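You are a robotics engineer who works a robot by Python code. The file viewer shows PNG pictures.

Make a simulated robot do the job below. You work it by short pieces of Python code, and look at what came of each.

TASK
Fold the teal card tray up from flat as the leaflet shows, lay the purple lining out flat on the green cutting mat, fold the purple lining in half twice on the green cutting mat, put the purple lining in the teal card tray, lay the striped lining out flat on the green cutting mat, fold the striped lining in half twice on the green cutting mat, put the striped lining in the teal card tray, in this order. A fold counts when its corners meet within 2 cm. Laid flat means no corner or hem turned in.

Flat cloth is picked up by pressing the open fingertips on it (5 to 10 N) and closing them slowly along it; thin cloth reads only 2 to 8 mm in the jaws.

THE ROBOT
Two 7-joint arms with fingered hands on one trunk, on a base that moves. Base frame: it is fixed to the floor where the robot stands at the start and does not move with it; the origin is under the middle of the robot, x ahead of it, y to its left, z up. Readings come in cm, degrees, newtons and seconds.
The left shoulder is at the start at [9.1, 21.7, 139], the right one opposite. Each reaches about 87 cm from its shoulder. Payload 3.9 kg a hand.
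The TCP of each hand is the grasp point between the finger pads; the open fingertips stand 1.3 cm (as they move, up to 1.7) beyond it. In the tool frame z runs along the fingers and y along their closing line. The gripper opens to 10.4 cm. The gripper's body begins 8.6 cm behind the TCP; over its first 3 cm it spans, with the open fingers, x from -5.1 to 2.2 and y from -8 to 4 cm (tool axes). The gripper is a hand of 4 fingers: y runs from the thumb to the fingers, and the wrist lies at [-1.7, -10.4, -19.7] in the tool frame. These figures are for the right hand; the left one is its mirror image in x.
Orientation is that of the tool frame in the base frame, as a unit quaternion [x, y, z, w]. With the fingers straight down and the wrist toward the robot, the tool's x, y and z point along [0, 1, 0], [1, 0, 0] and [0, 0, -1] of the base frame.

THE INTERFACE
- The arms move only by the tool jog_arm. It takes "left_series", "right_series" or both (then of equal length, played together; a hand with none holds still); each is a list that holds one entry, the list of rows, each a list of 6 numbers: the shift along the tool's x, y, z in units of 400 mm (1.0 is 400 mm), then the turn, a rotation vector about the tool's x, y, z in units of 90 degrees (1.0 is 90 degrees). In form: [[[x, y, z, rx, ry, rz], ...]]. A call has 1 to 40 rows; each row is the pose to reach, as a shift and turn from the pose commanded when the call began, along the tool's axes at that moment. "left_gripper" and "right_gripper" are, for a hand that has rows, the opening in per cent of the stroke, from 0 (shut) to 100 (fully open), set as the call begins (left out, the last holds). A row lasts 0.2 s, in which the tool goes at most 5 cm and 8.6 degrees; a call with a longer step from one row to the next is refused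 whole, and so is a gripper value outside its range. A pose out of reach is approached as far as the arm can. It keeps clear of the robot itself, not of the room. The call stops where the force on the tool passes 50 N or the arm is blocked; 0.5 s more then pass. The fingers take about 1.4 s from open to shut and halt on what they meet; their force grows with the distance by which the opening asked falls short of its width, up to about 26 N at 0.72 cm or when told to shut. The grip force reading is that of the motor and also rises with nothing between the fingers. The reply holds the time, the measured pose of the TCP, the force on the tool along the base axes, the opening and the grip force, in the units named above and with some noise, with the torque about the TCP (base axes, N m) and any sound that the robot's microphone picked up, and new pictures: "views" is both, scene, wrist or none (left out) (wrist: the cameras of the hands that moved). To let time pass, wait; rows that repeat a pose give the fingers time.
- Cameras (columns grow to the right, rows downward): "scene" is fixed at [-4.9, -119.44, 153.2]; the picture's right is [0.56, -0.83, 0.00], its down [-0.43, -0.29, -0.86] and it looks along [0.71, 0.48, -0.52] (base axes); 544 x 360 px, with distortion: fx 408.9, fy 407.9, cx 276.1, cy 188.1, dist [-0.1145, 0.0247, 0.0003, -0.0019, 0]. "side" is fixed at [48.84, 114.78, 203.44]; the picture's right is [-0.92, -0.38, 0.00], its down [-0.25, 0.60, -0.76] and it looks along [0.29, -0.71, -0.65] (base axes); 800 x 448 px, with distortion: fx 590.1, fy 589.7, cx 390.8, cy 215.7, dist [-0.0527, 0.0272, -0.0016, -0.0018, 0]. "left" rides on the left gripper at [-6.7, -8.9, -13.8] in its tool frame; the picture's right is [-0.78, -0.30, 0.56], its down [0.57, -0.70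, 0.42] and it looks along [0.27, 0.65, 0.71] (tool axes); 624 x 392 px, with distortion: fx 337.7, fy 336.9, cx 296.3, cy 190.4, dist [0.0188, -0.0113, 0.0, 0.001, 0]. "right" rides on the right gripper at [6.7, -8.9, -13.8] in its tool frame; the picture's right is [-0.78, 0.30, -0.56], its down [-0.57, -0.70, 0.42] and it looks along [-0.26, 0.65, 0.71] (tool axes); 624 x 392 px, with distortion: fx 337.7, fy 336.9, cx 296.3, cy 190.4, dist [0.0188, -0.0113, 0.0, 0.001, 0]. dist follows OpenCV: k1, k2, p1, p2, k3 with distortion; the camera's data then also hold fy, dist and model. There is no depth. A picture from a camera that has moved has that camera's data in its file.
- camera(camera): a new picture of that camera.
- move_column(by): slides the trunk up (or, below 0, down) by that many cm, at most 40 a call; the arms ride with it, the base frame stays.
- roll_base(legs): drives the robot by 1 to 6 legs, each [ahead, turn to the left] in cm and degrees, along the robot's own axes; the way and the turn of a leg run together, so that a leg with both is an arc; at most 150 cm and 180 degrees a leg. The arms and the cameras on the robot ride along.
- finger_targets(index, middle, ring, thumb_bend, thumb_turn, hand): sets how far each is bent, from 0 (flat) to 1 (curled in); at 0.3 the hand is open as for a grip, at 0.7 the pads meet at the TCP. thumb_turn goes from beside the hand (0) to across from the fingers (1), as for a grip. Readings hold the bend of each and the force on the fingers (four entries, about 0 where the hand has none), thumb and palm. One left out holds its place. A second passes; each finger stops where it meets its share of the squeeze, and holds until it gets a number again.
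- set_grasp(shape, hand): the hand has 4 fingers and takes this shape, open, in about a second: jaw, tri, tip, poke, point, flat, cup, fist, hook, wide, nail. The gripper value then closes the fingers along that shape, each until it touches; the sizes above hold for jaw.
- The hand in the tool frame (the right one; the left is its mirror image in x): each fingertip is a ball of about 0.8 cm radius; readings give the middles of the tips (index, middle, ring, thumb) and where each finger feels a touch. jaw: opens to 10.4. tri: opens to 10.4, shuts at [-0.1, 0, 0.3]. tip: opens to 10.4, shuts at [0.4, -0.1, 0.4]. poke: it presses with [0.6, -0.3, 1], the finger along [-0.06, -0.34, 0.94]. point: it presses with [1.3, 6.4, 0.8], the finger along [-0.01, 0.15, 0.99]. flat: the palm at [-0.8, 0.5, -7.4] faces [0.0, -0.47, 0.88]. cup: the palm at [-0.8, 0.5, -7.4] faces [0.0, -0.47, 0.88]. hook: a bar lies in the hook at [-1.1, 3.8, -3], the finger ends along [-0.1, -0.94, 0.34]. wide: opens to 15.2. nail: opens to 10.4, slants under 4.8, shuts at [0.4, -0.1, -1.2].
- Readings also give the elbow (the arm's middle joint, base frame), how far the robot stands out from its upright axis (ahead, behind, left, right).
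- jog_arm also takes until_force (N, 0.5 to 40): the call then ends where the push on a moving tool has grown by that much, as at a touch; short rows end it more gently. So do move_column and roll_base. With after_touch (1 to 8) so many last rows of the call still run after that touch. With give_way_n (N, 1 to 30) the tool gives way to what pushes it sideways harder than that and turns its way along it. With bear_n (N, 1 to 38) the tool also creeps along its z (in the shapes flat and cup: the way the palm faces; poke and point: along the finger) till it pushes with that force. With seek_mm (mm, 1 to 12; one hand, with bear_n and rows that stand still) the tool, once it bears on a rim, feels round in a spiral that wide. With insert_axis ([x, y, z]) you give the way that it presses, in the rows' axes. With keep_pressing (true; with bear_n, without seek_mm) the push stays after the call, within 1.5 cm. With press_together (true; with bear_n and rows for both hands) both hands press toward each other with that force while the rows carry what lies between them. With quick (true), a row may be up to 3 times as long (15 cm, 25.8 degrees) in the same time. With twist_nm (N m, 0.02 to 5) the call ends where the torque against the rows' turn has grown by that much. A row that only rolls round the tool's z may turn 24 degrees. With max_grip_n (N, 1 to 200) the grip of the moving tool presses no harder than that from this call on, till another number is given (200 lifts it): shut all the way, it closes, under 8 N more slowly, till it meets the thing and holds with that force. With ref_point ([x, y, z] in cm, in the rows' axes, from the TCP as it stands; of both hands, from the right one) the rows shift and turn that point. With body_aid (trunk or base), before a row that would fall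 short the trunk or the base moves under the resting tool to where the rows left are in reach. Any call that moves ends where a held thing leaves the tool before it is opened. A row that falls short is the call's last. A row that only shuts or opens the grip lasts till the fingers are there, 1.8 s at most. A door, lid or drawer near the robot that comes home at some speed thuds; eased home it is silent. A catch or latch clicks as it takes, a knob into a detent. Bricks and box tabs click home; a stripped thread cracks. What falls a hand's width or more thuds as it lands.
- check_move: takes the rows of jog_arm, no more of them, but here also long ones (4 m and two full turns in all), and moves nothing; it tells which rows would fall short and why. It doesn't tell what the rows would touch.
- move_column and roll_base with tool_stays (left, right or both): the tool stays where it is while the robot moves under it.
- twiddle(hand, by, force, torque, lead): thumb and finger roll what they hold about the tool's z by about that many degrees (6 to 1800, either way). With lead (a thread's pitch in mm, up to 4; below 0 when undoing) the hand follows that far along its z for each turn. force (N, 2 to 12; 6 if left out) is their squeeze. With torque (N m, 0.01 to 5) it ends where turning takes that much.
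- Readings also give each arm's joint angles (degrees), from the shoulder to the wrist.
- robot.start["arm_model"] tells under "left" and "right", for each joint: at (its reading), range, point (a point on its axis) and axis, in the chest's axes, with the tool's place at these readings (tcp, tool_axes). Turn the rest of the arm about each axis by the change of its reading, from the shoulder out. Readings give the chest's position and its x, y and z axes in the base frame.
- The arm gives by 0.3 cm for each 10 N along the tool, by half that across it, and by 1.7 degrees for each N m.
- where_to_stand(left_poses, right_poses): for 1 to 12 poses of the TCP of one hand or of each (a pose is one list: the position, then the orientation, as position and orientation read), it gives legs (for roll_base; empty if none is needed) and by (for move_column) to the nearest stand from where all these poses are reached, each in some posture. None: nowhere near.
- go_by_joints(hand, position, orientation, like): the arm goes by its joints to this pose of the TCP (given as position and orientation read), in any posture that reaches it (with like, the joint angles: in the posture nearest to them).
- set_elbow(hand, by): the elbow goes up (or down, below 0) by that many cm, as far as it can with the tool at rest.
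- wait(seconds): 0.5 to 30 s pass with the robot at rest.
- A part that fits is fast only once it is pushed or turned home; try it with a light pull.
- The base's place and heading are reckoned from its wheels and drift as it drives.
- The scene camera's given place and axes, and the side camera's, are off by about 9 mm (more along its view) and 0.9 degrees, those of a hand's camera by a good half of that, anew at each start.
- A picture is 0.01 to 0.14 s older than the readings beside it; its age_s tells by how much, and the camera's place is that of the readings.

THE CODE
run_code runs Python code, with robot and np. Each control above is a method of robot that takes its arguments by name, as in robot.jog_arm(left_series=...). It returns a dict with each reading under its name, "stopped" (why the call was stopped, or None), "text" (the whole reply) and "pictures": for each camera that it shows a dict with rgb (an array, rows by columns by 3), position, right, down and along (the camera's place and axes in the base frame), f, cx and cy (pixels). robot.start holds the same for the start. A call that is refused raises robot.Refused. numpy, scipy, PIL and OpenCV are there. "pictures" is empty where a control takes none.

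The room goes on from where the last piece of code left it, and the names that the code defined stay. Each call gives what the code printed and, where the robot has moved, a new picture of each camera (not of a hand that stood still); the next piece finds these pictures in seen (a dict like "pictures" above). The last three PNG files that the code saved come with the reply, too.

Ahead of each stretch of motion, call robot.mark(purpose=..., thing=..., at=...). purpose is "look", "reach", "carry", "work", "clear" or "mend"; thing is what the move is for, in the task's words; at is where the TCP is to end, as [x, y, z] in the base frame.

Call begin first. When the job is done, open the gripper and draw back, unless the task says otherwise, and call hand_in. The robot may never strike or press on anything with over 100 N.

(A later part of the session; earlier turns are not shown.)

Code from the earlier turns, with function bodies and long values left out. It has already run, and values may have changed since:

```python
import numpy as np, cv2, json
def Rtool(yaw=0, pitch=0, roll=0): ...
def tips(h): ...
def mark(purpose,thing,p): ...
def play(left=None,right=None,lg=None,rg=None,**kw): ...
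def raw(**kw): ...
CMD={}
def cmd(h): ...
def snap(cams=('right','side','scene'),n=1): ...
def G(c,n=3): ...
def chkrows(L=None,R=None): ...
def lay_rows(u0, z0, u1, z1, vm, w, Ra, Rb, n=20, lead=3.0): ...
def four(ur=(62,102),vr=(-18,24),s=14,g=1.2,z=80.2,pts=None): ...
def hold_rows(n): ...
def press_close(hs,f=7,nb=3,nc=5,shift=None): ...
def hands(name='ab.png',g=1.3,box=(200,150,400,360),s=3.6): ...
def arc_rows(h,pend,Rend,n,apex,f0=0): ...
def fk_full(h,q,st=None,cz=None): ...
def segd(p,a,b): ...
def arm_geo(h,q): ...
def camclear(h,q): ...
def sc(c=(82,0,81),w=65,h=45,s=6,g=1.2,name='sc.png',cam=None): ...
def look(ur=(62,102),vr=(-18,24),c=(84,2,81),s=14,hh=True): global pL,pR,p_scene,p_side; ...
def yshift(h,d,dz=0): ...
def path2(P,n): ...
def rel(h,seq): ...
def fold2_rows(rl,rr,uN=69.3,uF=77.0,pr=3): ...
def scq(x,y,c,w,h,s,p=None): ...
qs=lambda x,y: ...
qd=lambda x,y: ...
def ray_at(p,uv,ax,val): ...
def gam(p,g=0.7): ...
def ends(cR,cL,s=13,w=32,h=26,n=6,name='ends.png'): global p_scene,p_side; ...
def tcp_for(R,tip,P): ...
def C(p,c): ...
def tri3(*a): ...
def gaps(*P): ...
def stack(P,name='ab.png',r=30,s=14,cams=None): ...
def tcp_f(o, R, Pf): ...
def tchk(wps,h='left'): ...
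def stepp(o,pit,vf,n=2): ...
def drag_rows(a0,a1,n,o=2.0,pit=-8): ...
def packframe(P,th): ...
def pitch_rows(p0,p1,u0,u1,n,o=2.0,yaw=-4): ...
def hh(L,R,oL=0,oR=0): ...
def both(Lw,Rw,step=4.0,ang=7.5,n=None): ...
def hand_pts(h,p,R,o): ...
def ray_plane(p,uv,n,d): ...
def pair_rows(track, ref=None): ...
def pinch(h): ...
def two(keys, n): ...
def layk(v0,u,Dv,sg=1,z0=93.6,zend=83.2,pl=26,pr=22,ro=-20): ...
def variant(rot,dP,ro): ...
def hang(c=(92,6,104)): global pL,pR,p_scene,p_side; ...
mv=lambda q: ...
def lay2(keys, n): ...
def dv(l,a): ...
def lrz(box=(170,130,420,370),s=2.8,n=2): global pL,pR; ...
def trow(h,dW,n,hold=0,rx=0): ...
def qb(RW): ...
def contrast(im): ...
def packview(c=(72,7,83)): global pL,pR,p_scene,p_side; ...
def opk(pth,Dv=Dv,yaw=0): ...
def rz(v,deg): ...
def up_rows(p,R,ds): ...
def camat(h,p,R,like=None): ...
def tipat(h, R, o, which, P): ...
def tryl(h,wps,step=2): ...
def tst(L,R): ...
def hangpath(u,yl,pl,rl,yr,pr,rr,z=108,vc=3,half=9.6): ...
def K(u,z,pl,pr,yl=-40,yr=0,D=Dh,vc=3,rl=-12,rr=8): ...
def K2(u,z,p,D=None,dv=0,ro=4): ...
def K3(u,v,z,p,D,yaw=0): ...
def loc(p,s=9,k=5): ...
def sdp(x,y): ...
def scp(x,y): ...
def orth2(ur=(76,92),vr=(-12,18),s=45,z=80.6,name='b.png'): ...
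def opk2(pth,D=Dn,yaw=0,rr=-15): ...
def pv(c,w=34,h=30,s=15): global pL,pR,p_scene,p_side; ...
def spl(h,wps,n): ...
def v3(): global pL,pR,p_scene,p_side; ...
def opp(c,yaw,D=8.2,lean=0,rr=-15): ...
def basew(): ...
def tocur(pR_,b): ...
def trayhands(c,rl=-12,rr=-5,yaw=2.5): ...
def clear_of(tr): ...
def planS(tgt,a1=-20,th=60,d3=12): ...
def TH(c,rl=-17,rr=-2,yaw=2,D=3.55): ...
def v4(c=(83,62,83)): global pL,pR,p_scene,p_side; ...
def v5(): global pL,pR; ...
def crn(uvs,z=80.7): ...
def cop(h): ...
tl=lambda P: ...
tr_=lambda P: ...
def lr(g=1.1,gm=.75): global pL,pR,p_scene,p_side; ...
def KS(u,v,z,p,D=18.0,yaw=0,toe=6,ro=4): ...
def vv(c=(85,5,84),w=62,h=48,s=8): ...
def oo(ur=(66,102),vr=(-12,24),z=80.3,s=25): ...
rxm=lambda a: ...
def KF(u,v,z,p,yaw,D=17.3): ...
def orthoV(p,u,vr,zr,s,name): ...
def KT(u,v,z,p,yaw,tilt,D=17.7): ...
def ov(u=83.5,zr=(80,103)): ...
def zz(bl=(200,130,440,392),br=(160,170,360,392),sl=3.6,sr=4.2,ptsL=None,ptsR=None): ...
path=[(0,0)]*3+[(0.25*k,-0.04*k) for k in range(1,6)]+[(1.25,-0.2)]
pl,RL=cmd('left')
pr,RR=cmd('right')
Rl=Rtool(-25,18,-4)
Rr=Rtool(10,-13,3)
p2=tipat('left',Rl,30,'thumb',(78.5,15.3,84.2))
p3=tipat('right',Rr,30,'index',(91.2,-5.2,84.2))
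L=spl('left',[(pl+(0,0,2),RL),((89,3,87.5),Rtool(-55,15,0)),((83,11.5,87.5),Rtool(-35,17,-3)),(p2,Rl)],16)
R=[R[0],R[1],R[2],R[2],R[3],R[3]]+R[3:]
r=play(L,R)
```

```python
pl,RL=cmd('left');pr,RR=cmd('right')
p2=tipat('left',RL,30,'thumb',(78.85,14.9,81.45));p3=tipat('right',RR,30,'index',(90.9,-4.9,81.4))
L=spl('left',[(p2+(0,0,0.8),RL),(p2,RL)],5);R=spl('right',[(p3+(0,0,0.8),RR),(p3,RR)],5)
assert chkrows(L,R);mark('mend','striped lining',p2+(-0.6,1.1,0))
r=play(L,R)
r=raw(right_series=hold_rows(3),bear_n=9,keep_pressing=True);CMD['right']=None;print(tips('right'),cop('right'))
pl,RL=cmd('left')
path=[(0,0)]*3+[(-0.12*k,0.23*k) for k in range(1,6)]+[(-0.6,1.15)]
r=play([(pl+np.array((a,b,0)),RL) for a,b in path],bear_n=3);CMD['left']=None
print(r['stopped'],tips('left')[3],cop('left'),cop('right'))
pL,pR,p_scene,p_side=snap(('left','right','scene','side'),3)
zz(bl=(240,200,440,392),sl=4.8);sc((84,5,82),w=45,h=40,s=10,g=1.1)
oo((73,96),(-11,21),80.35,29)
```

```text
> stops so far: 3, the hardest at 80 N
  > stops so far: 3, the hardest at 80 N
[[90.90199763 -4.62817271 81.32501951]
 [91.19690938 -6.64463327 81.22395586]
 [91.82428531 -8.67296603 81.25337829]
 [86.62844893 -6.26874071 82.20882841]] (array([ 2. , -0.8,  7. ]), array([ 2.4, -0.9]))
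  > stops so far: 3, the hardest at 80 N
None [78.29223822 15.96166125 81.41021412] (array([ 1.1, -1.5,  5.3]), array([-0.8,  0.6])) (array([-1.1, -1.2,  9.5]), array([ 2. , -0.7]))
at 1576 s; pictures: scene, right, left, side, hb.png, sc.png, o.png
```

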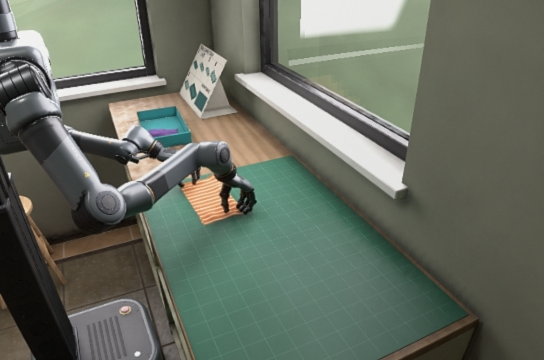

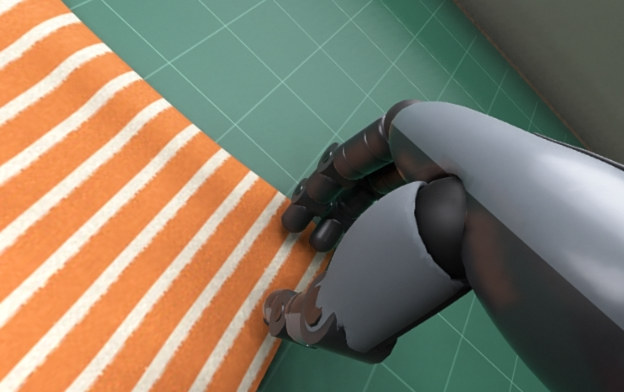

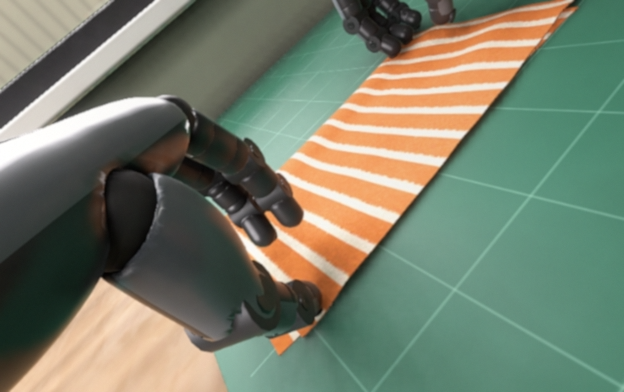

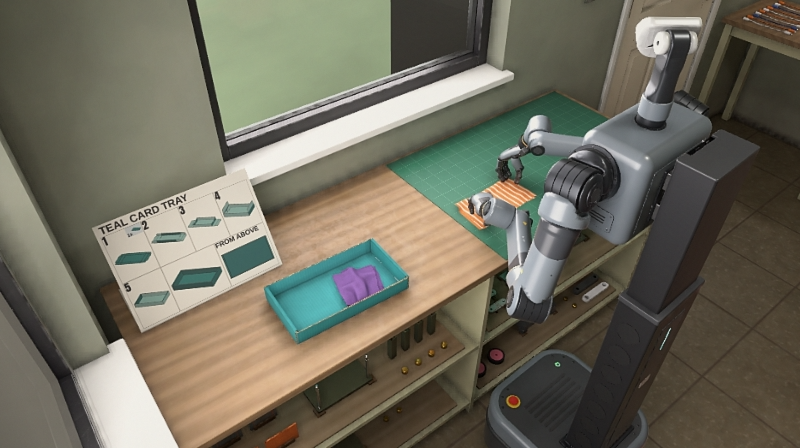

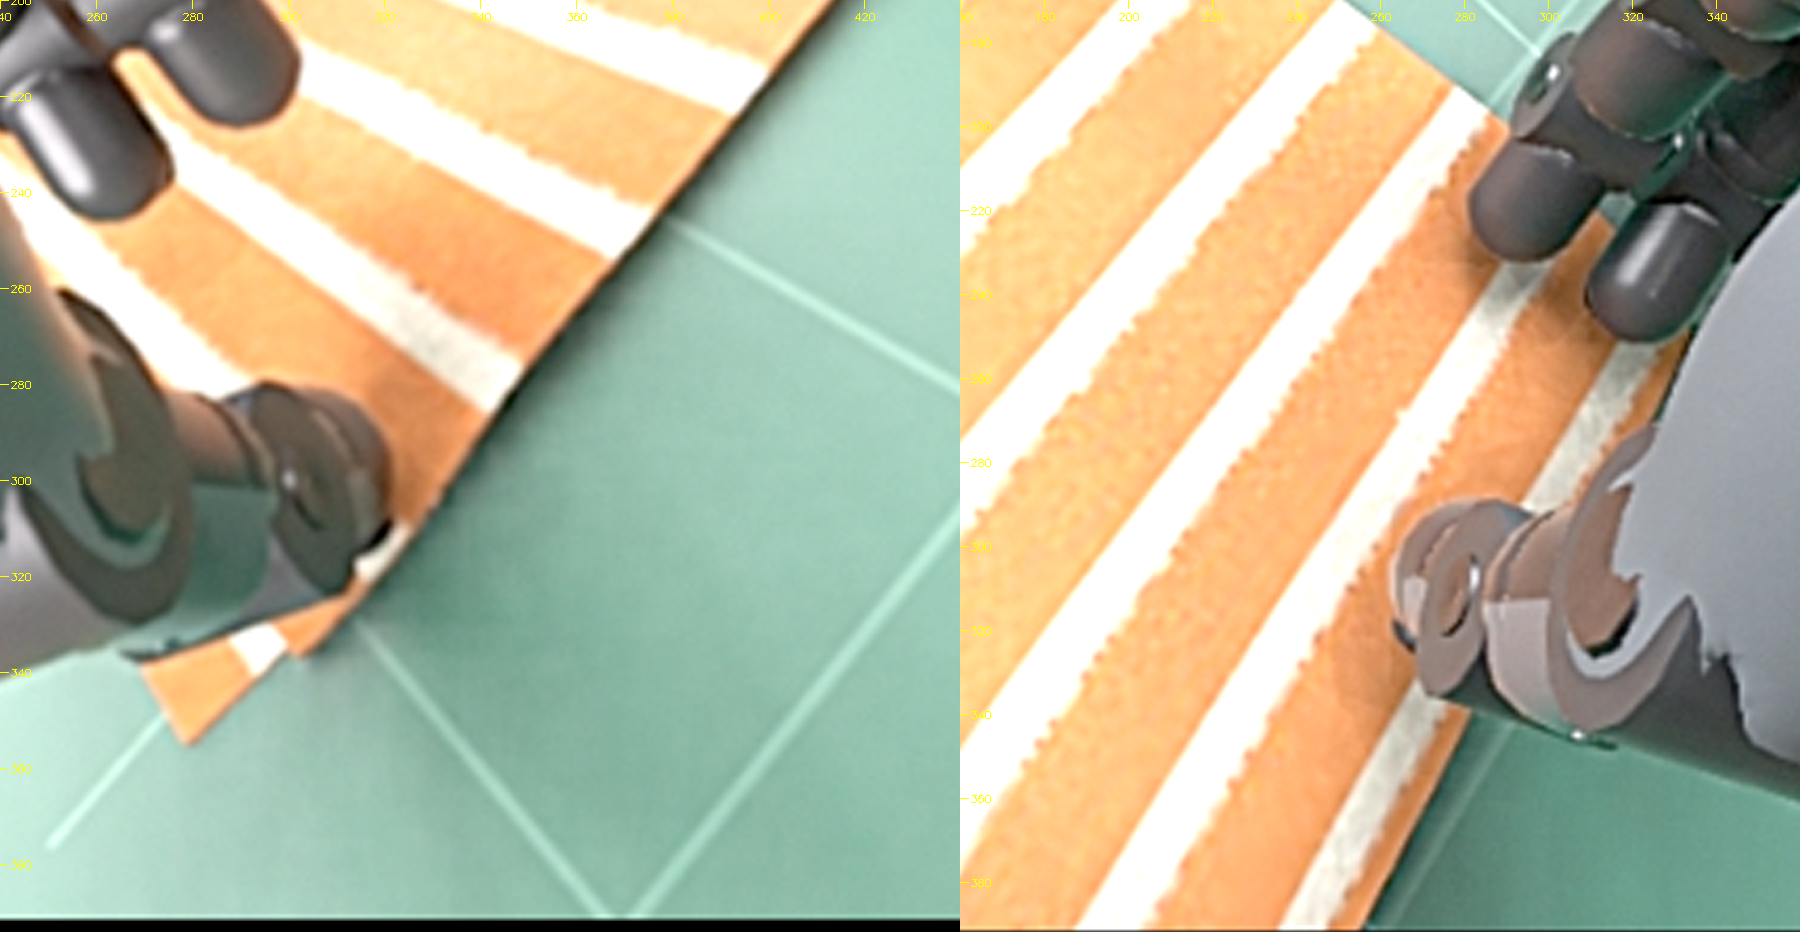

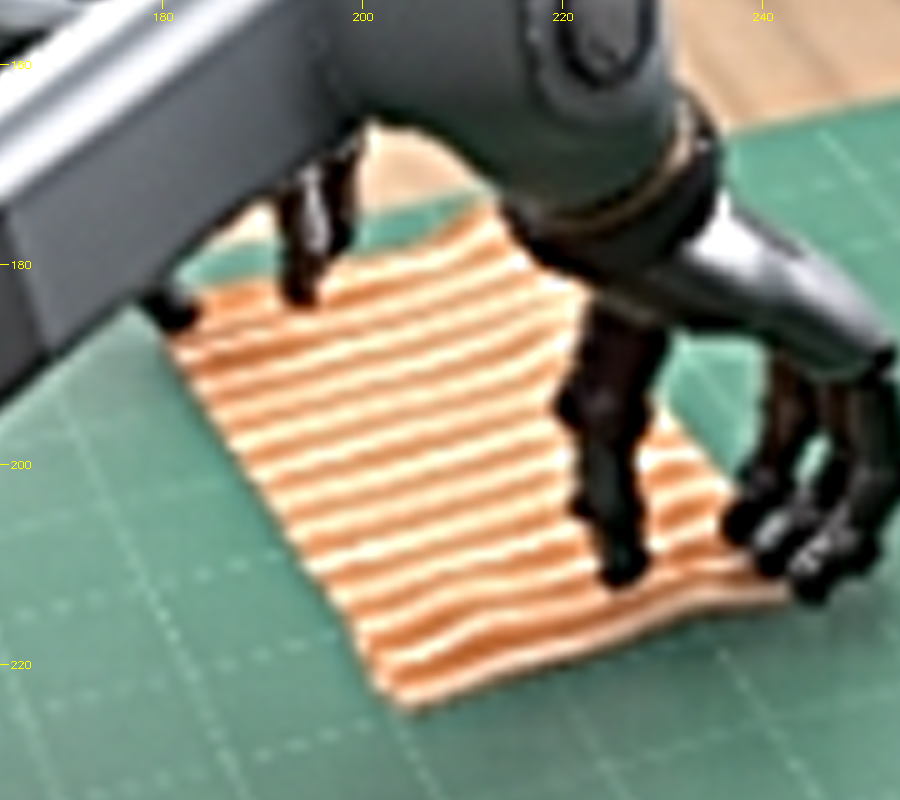

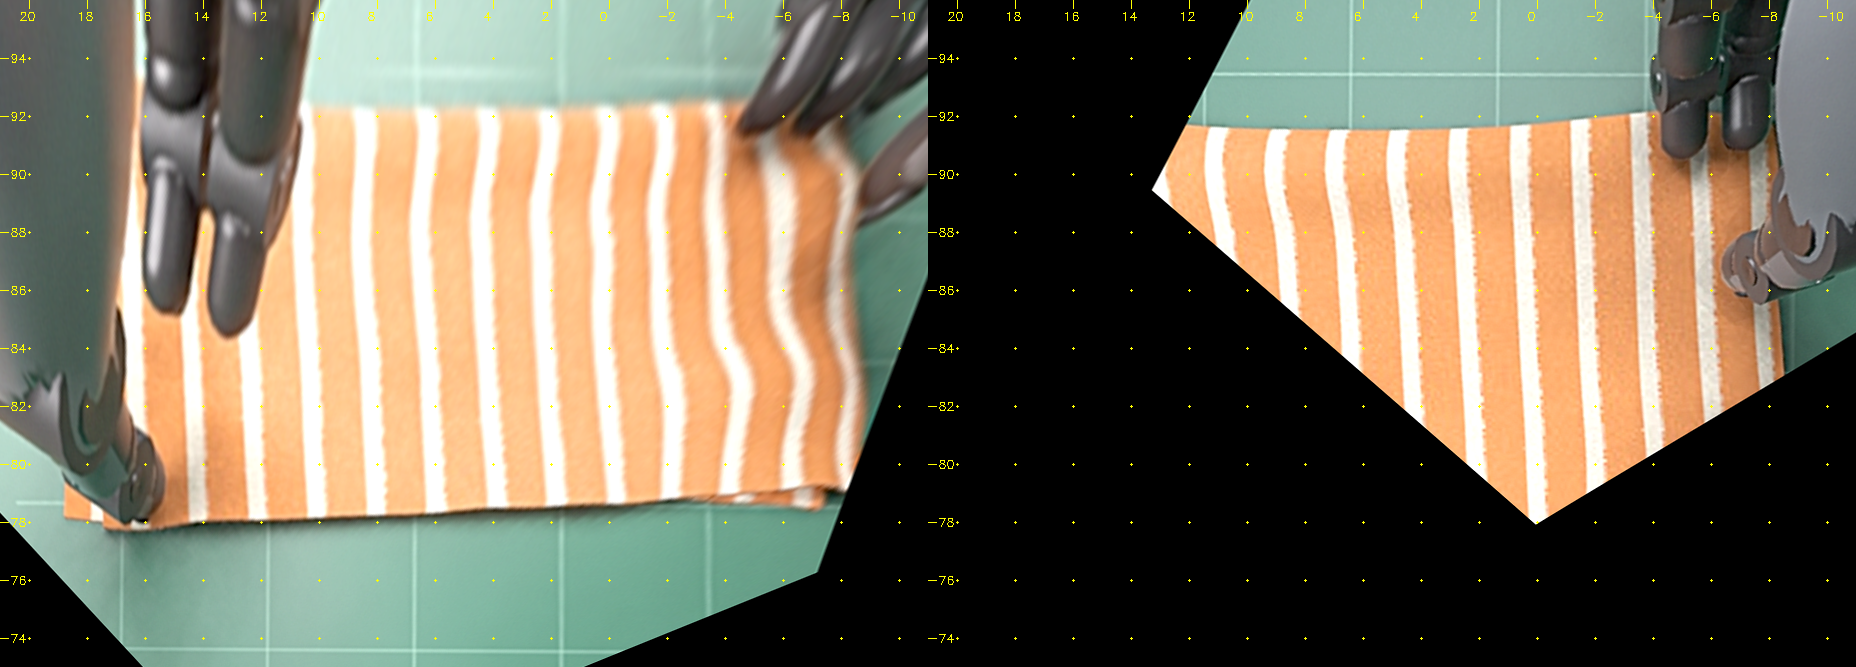

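```python
pl,RL=cmd('left')
path=[(-0.09*k,0.17*k) for k in range(1,5)]+[(-0.36,0.68)]
r=play([(pl+np.array((a,b,0)),RL) for a,b in path],bear_n=3);CMD['left']=None
print(r['stopped'],tips('left')[3],cop('left'),cop('right'))
pL,pR,p_scene,p_side=snap(('left','right','scene','side'),3)
zz(bl=(240,200,440,392),sl=4.8)
oo((73,96),(-11,21),80.35,29)
```

```text
> stops so far: 3, the hardest at 80 N
None [78.02225516 16.81349765 81.38986928] (array([ 0.2, -1.8,  5.8]), array([-1.5,  0.5])) (array([-0.3,  0.2,  9.3]), array([ 2. , -0.5]))
at 1578 s; pictures: scene, left, side, hb.png, o.png
```

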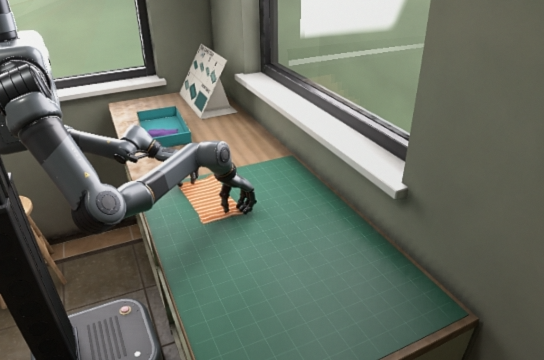

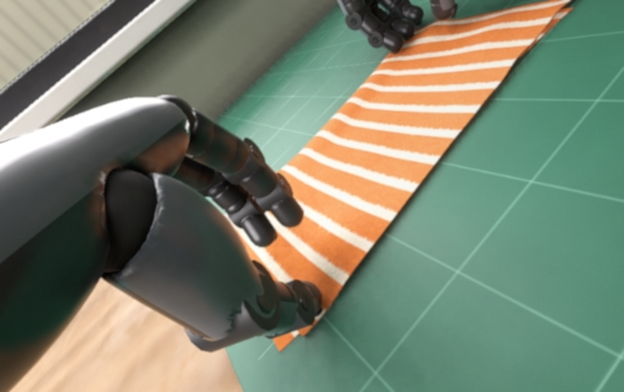

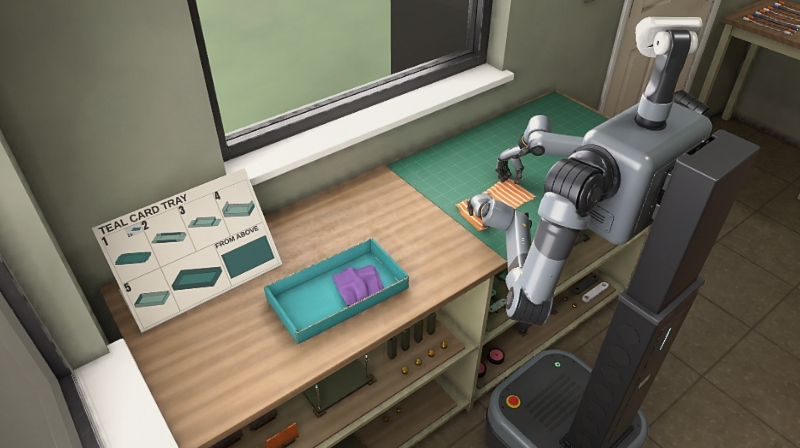

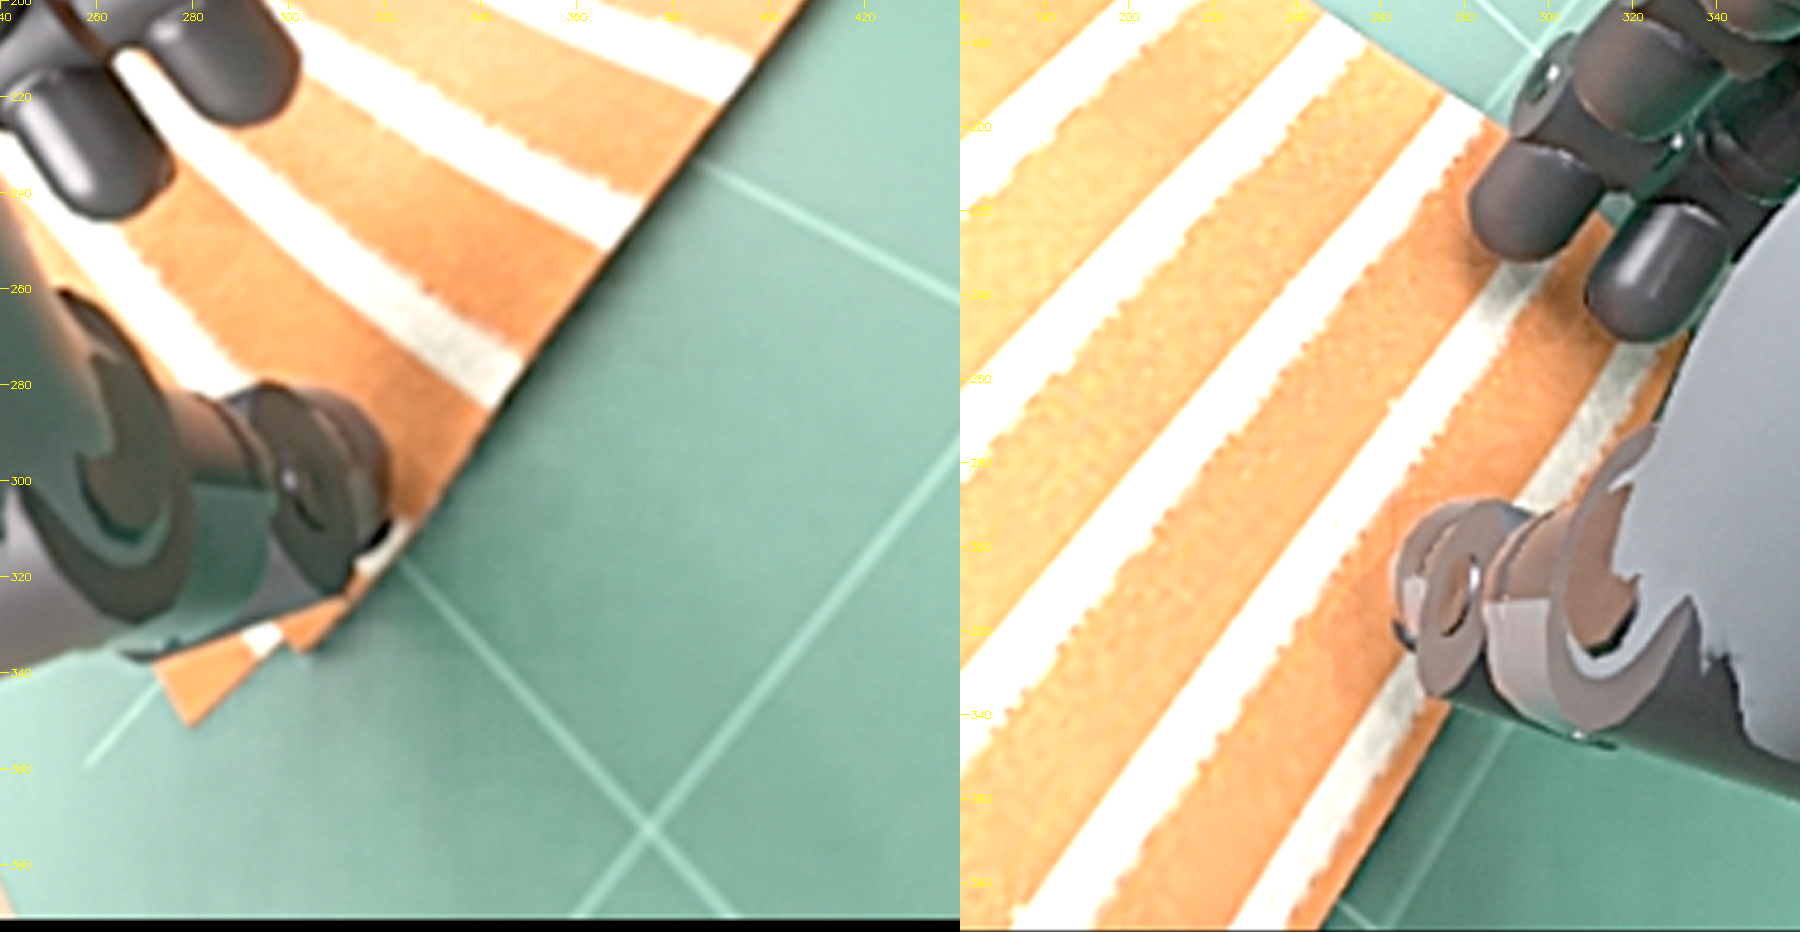

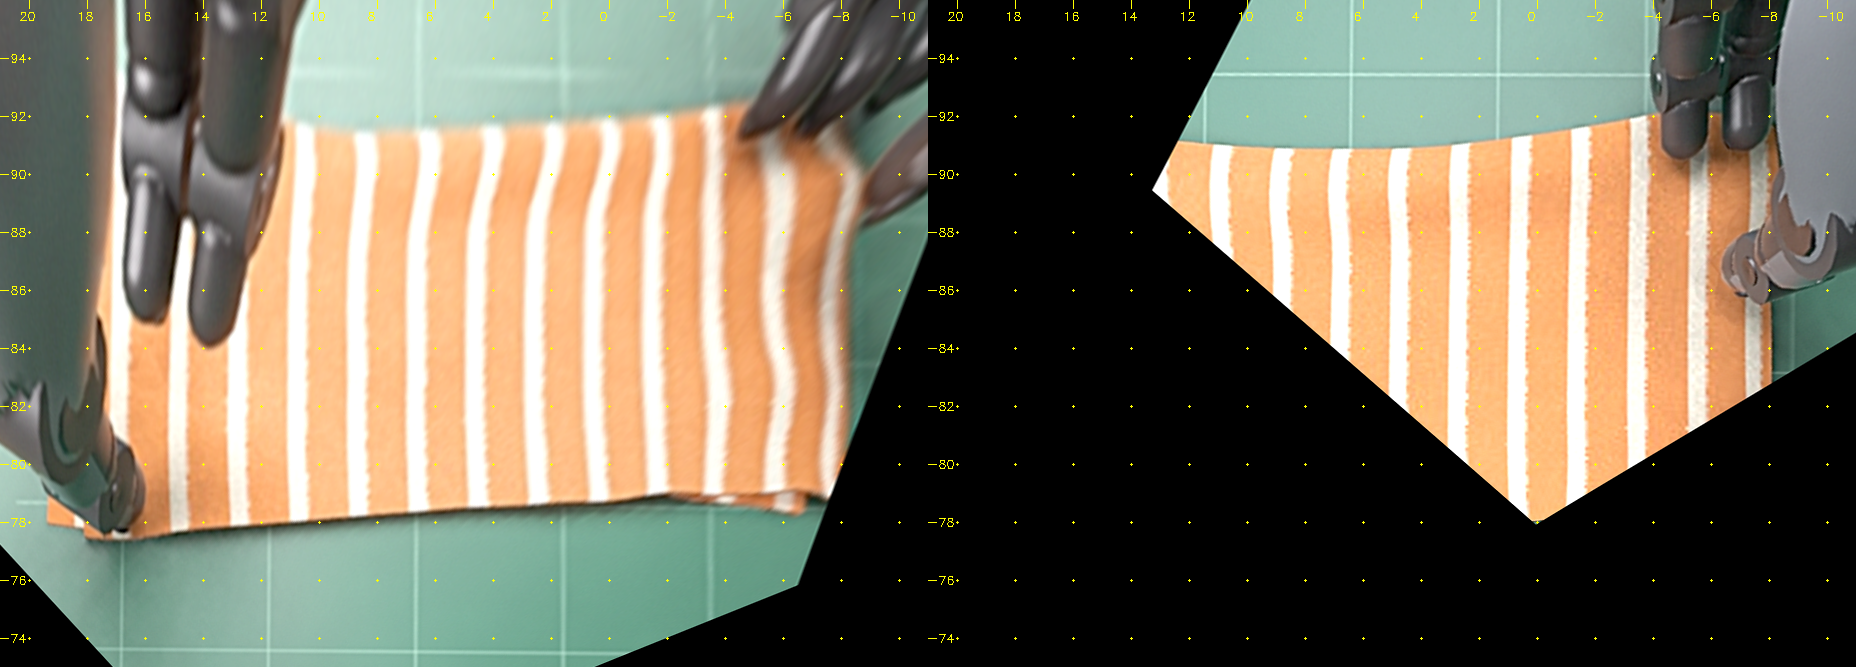

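```python
pl,RL=cmd('left')
path=[(0.8*k/6,-1.6*k/6) for k in range(1,7)]
r=play([(pl+np.array((a,b,0)),RL) for a,b in path],bear_n=3);CMD['left']=CMD['right']=None
print(tips('left')[3],cop('left'))
pr,RR=cmd('right')
Rr=Rtool(22,18,4);p3=tipat('right',Rr,30,'thumb',(78.9,-10.2,82.2))
R=spl('right',[(pr+(0,0,1.8),RR),((85,-9,85),Rtool(16,4,4)),(p3+(0,0,0.8),Rr),(p3,Rr)],11)
assert chkrows(None,R);mark('mend','striped lining',p3)
r=play(None,R);print(tips('right')[3],cop('left'))
pL,pR,p_scene,p_side=snap(('left','right','scene','side'),5)
zz(bl=(240,200,440,392),sl=4.8,ptsR=[(*tips('right')[3][:2],80.2)])
oo((73,96),(-12,20),80.35,29)
```

```text
  > stops so far: 3, the hardest at 80 N
[78.52890823 15.27068717 81.65008037] (array([-1.1,  0.1,  0.1]), array([ 5. , -8.7]))
  > stops so far: 3, the hardest at 80 N
[ 78.78189303 -10.02096341  82.02349976] (array([-0.6,  0.1,  0.1]), array([8.7, 5. ]))
at 1582 s; pictures: scene, right, left, side, hb.png, o.png
```

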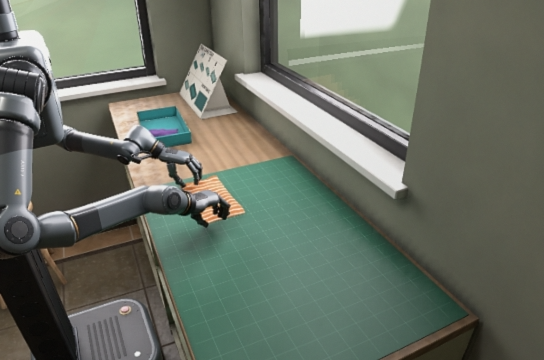

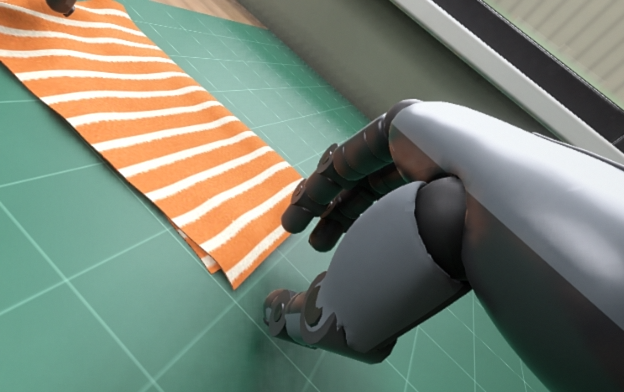

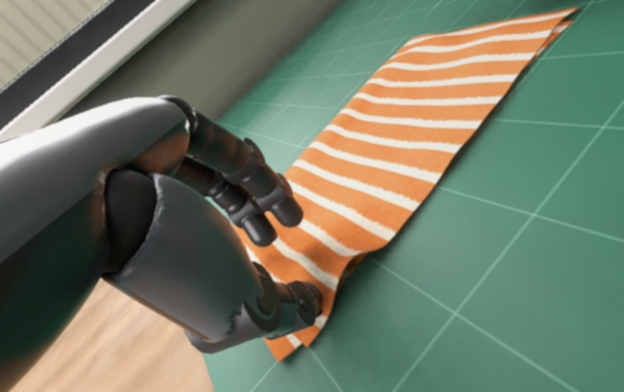

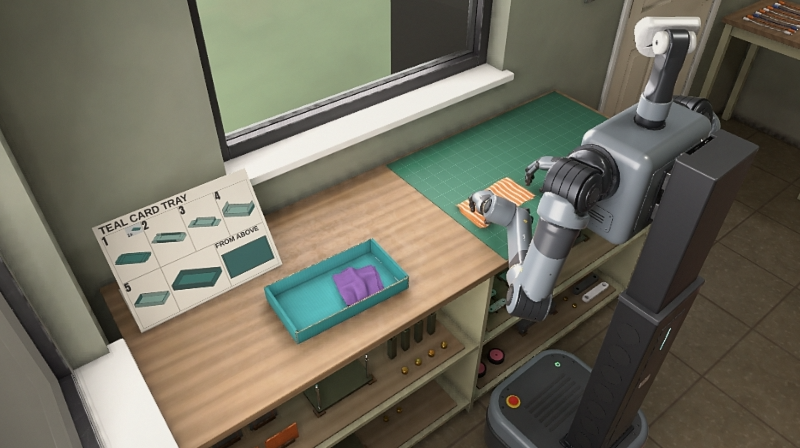

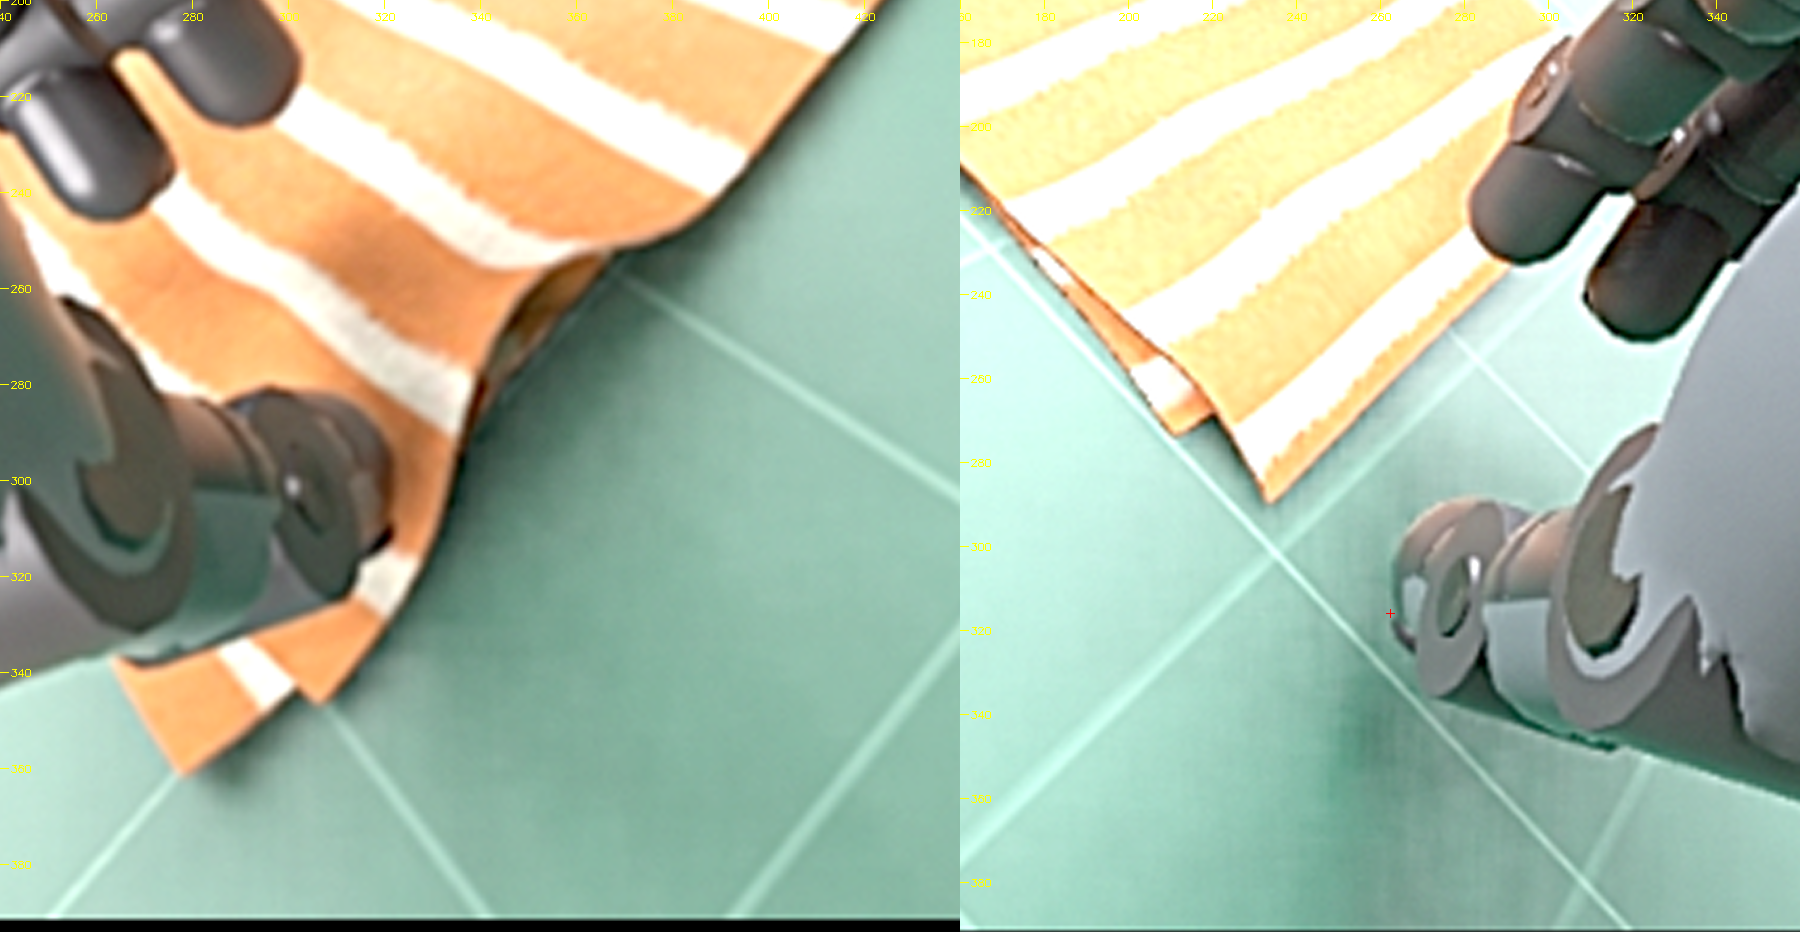

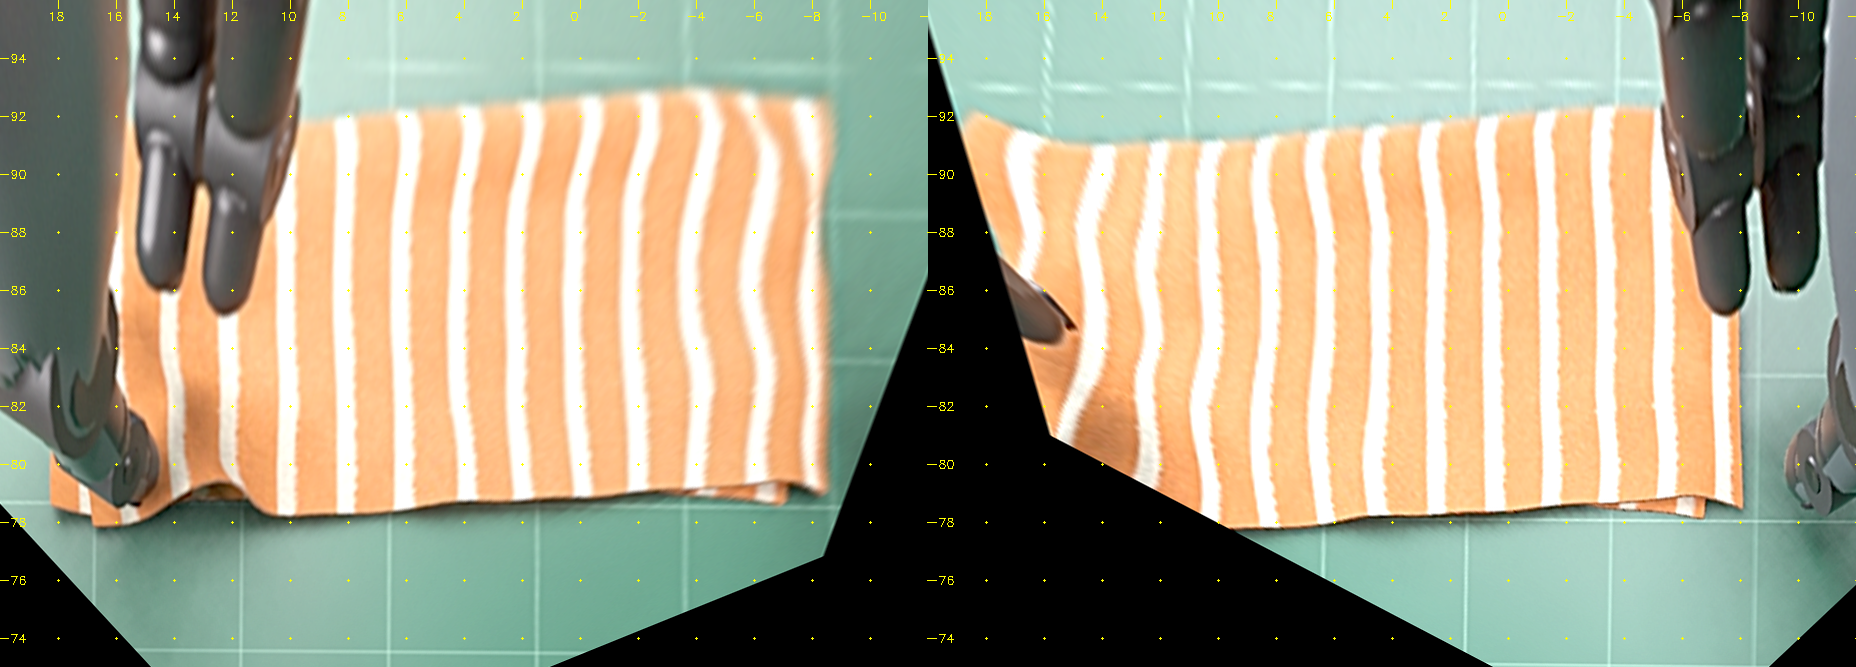

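```python
pr,RR=cmd('right');pl,RL=cmd('left')
p3=tipat('right',RR,30,'thumb',(78.9,-9.3,81.4))
r=play([(pl+np.array((0,0,-0.08*k)),RL) for k in (1,2,3)],spl('right',[(p3,RR)],3))
r=raw(right_series=hold_rows(3),left_series=hold_rows(3),bear_n=2);CMD['left']=CMD['right']=None
print(tips('right')[3],cop('right'),tips('left')[3],cop('left'))
pr,RR=cmd('right')
r=play(None,[(pr+np.array((0,0.3*k,0.07)),RR) for k in range(0,6)])
print(tips('right')[3],cop('right'),cop('left'))
pL,pR,p_scene,p_side=snap(('left','right','scene','side'),4)
zz(bl=(480,0,624,120),sl=6,br=(160,200,340,360),sr=5.5,ptsR=[(*tips('right')[3][:2],80.2)])
oo((73,96),(-12,20),80.35,29)
```

```text
> stops so far: 3, the hardest at 80 N
  > stops so far: 3, the hardest at 80 N
[78.79852599 -9.37448979 81.33677711] (array([-0.3, -1.5,  3.1]), array([-2.3,  0.1])) [78.71936276 15.34528232 81.56035246] (array([-0. , -0.7,  1.5]), array([-3.3,  0.4]))
  > stops so far: 3, the hardest at 80 N
[78.78031185 -7.85612611 81.27057159] (array([-0.5, -0.7,  1.8]), array([-1.9, -1.1])) (array([-0.3, -0.1,  1.5]), array([-2.7,  0.7]))
at 1586 s; pictures: scene, right, side, hb.png, o.png
```

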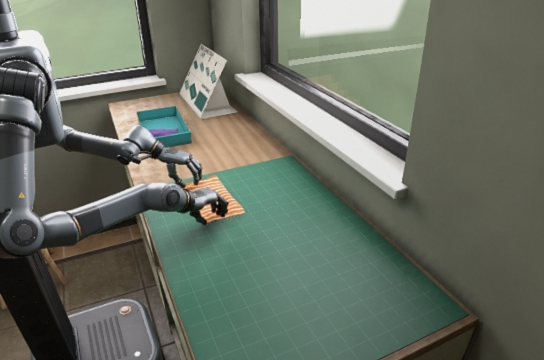

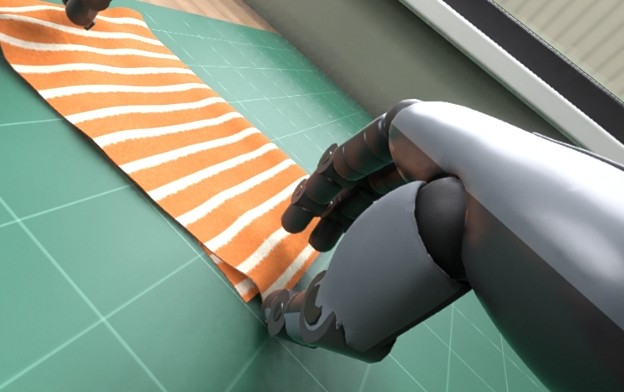

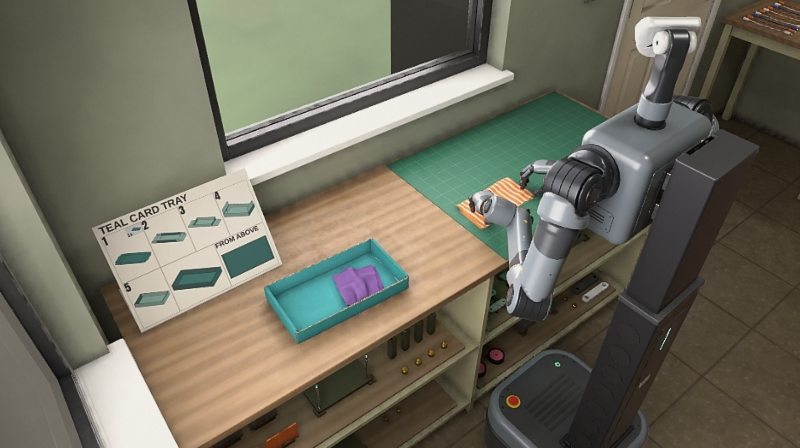

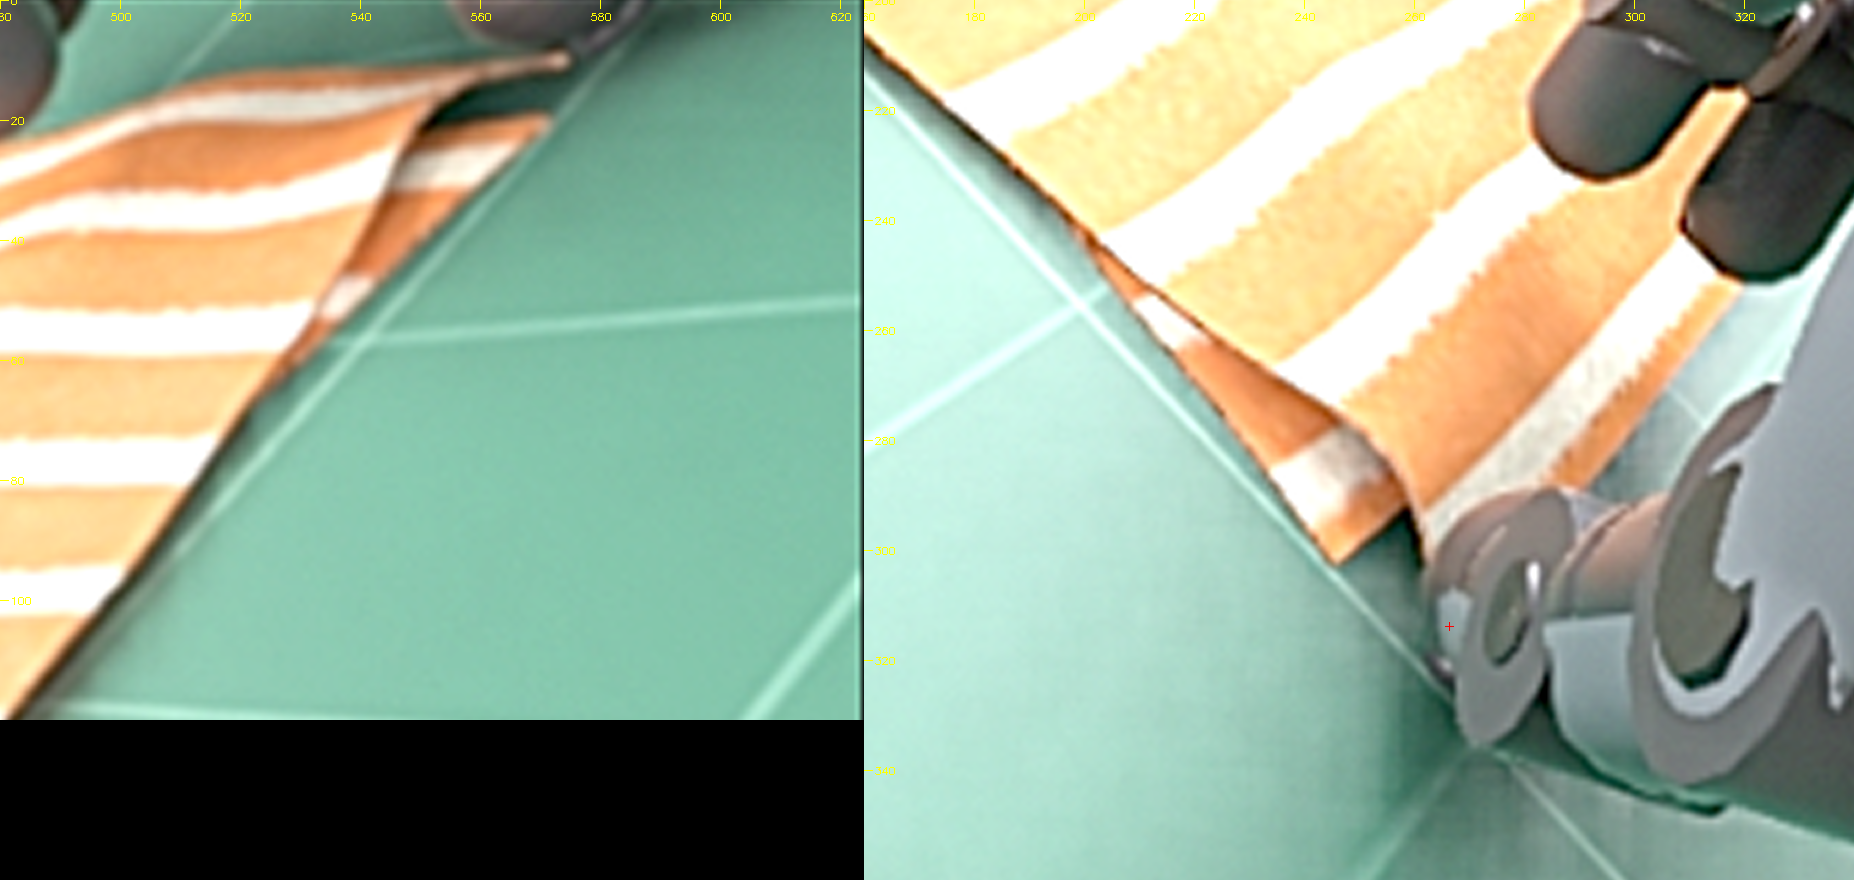

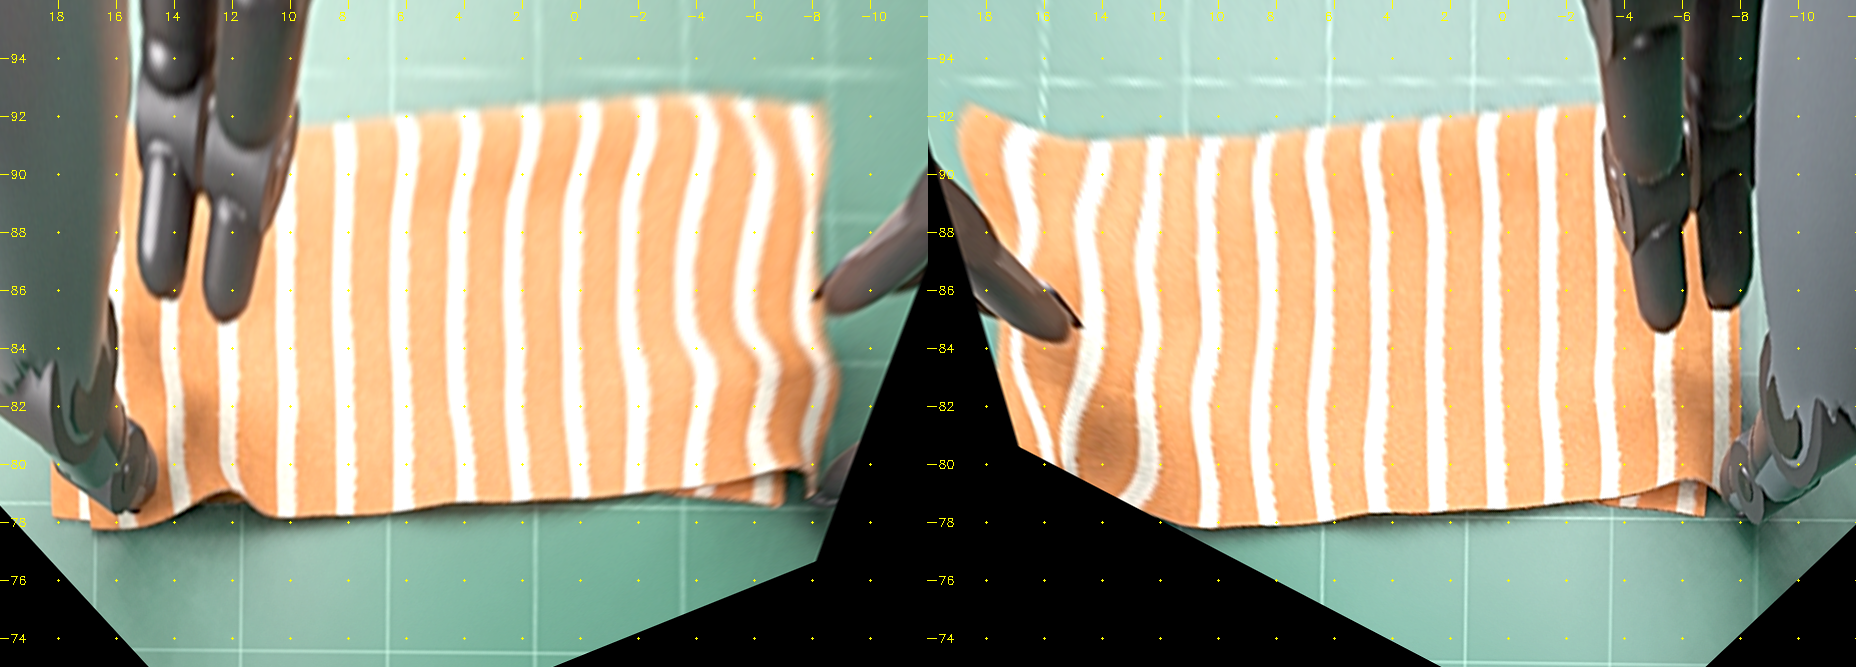

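```python
pr,RR=cmd('right')
r=play(None,[(pr+np.array((-0.03*k,0.2*k,0)),RR) for k in range(1,5)])
print(tips('right')[3],cop('right'),cop('left'))
pL,pR,p_scene,p_side=snap(('left','right','scene','side'),4)
zz(bl=(480,0,624,120),sl=6,br=(160,200,340,360),sr=5.5,ptsR=[(*tips('right')[3][:2],80.2)])
oo((73,96),(-12,20),80.35,29)
```

```text
> stops so far: 3, the hardest at 80 N
[78.61139125 -7.03730255 81.25389276] (array([-1. , -0. ,  1.8]), array([-4.4, -1.3])) (array([-0.5,  0.1,  0.8]), array([-1.4, -5.1]))
at 1587 s; pictures: scene, right, side, hb.png, o.png
```

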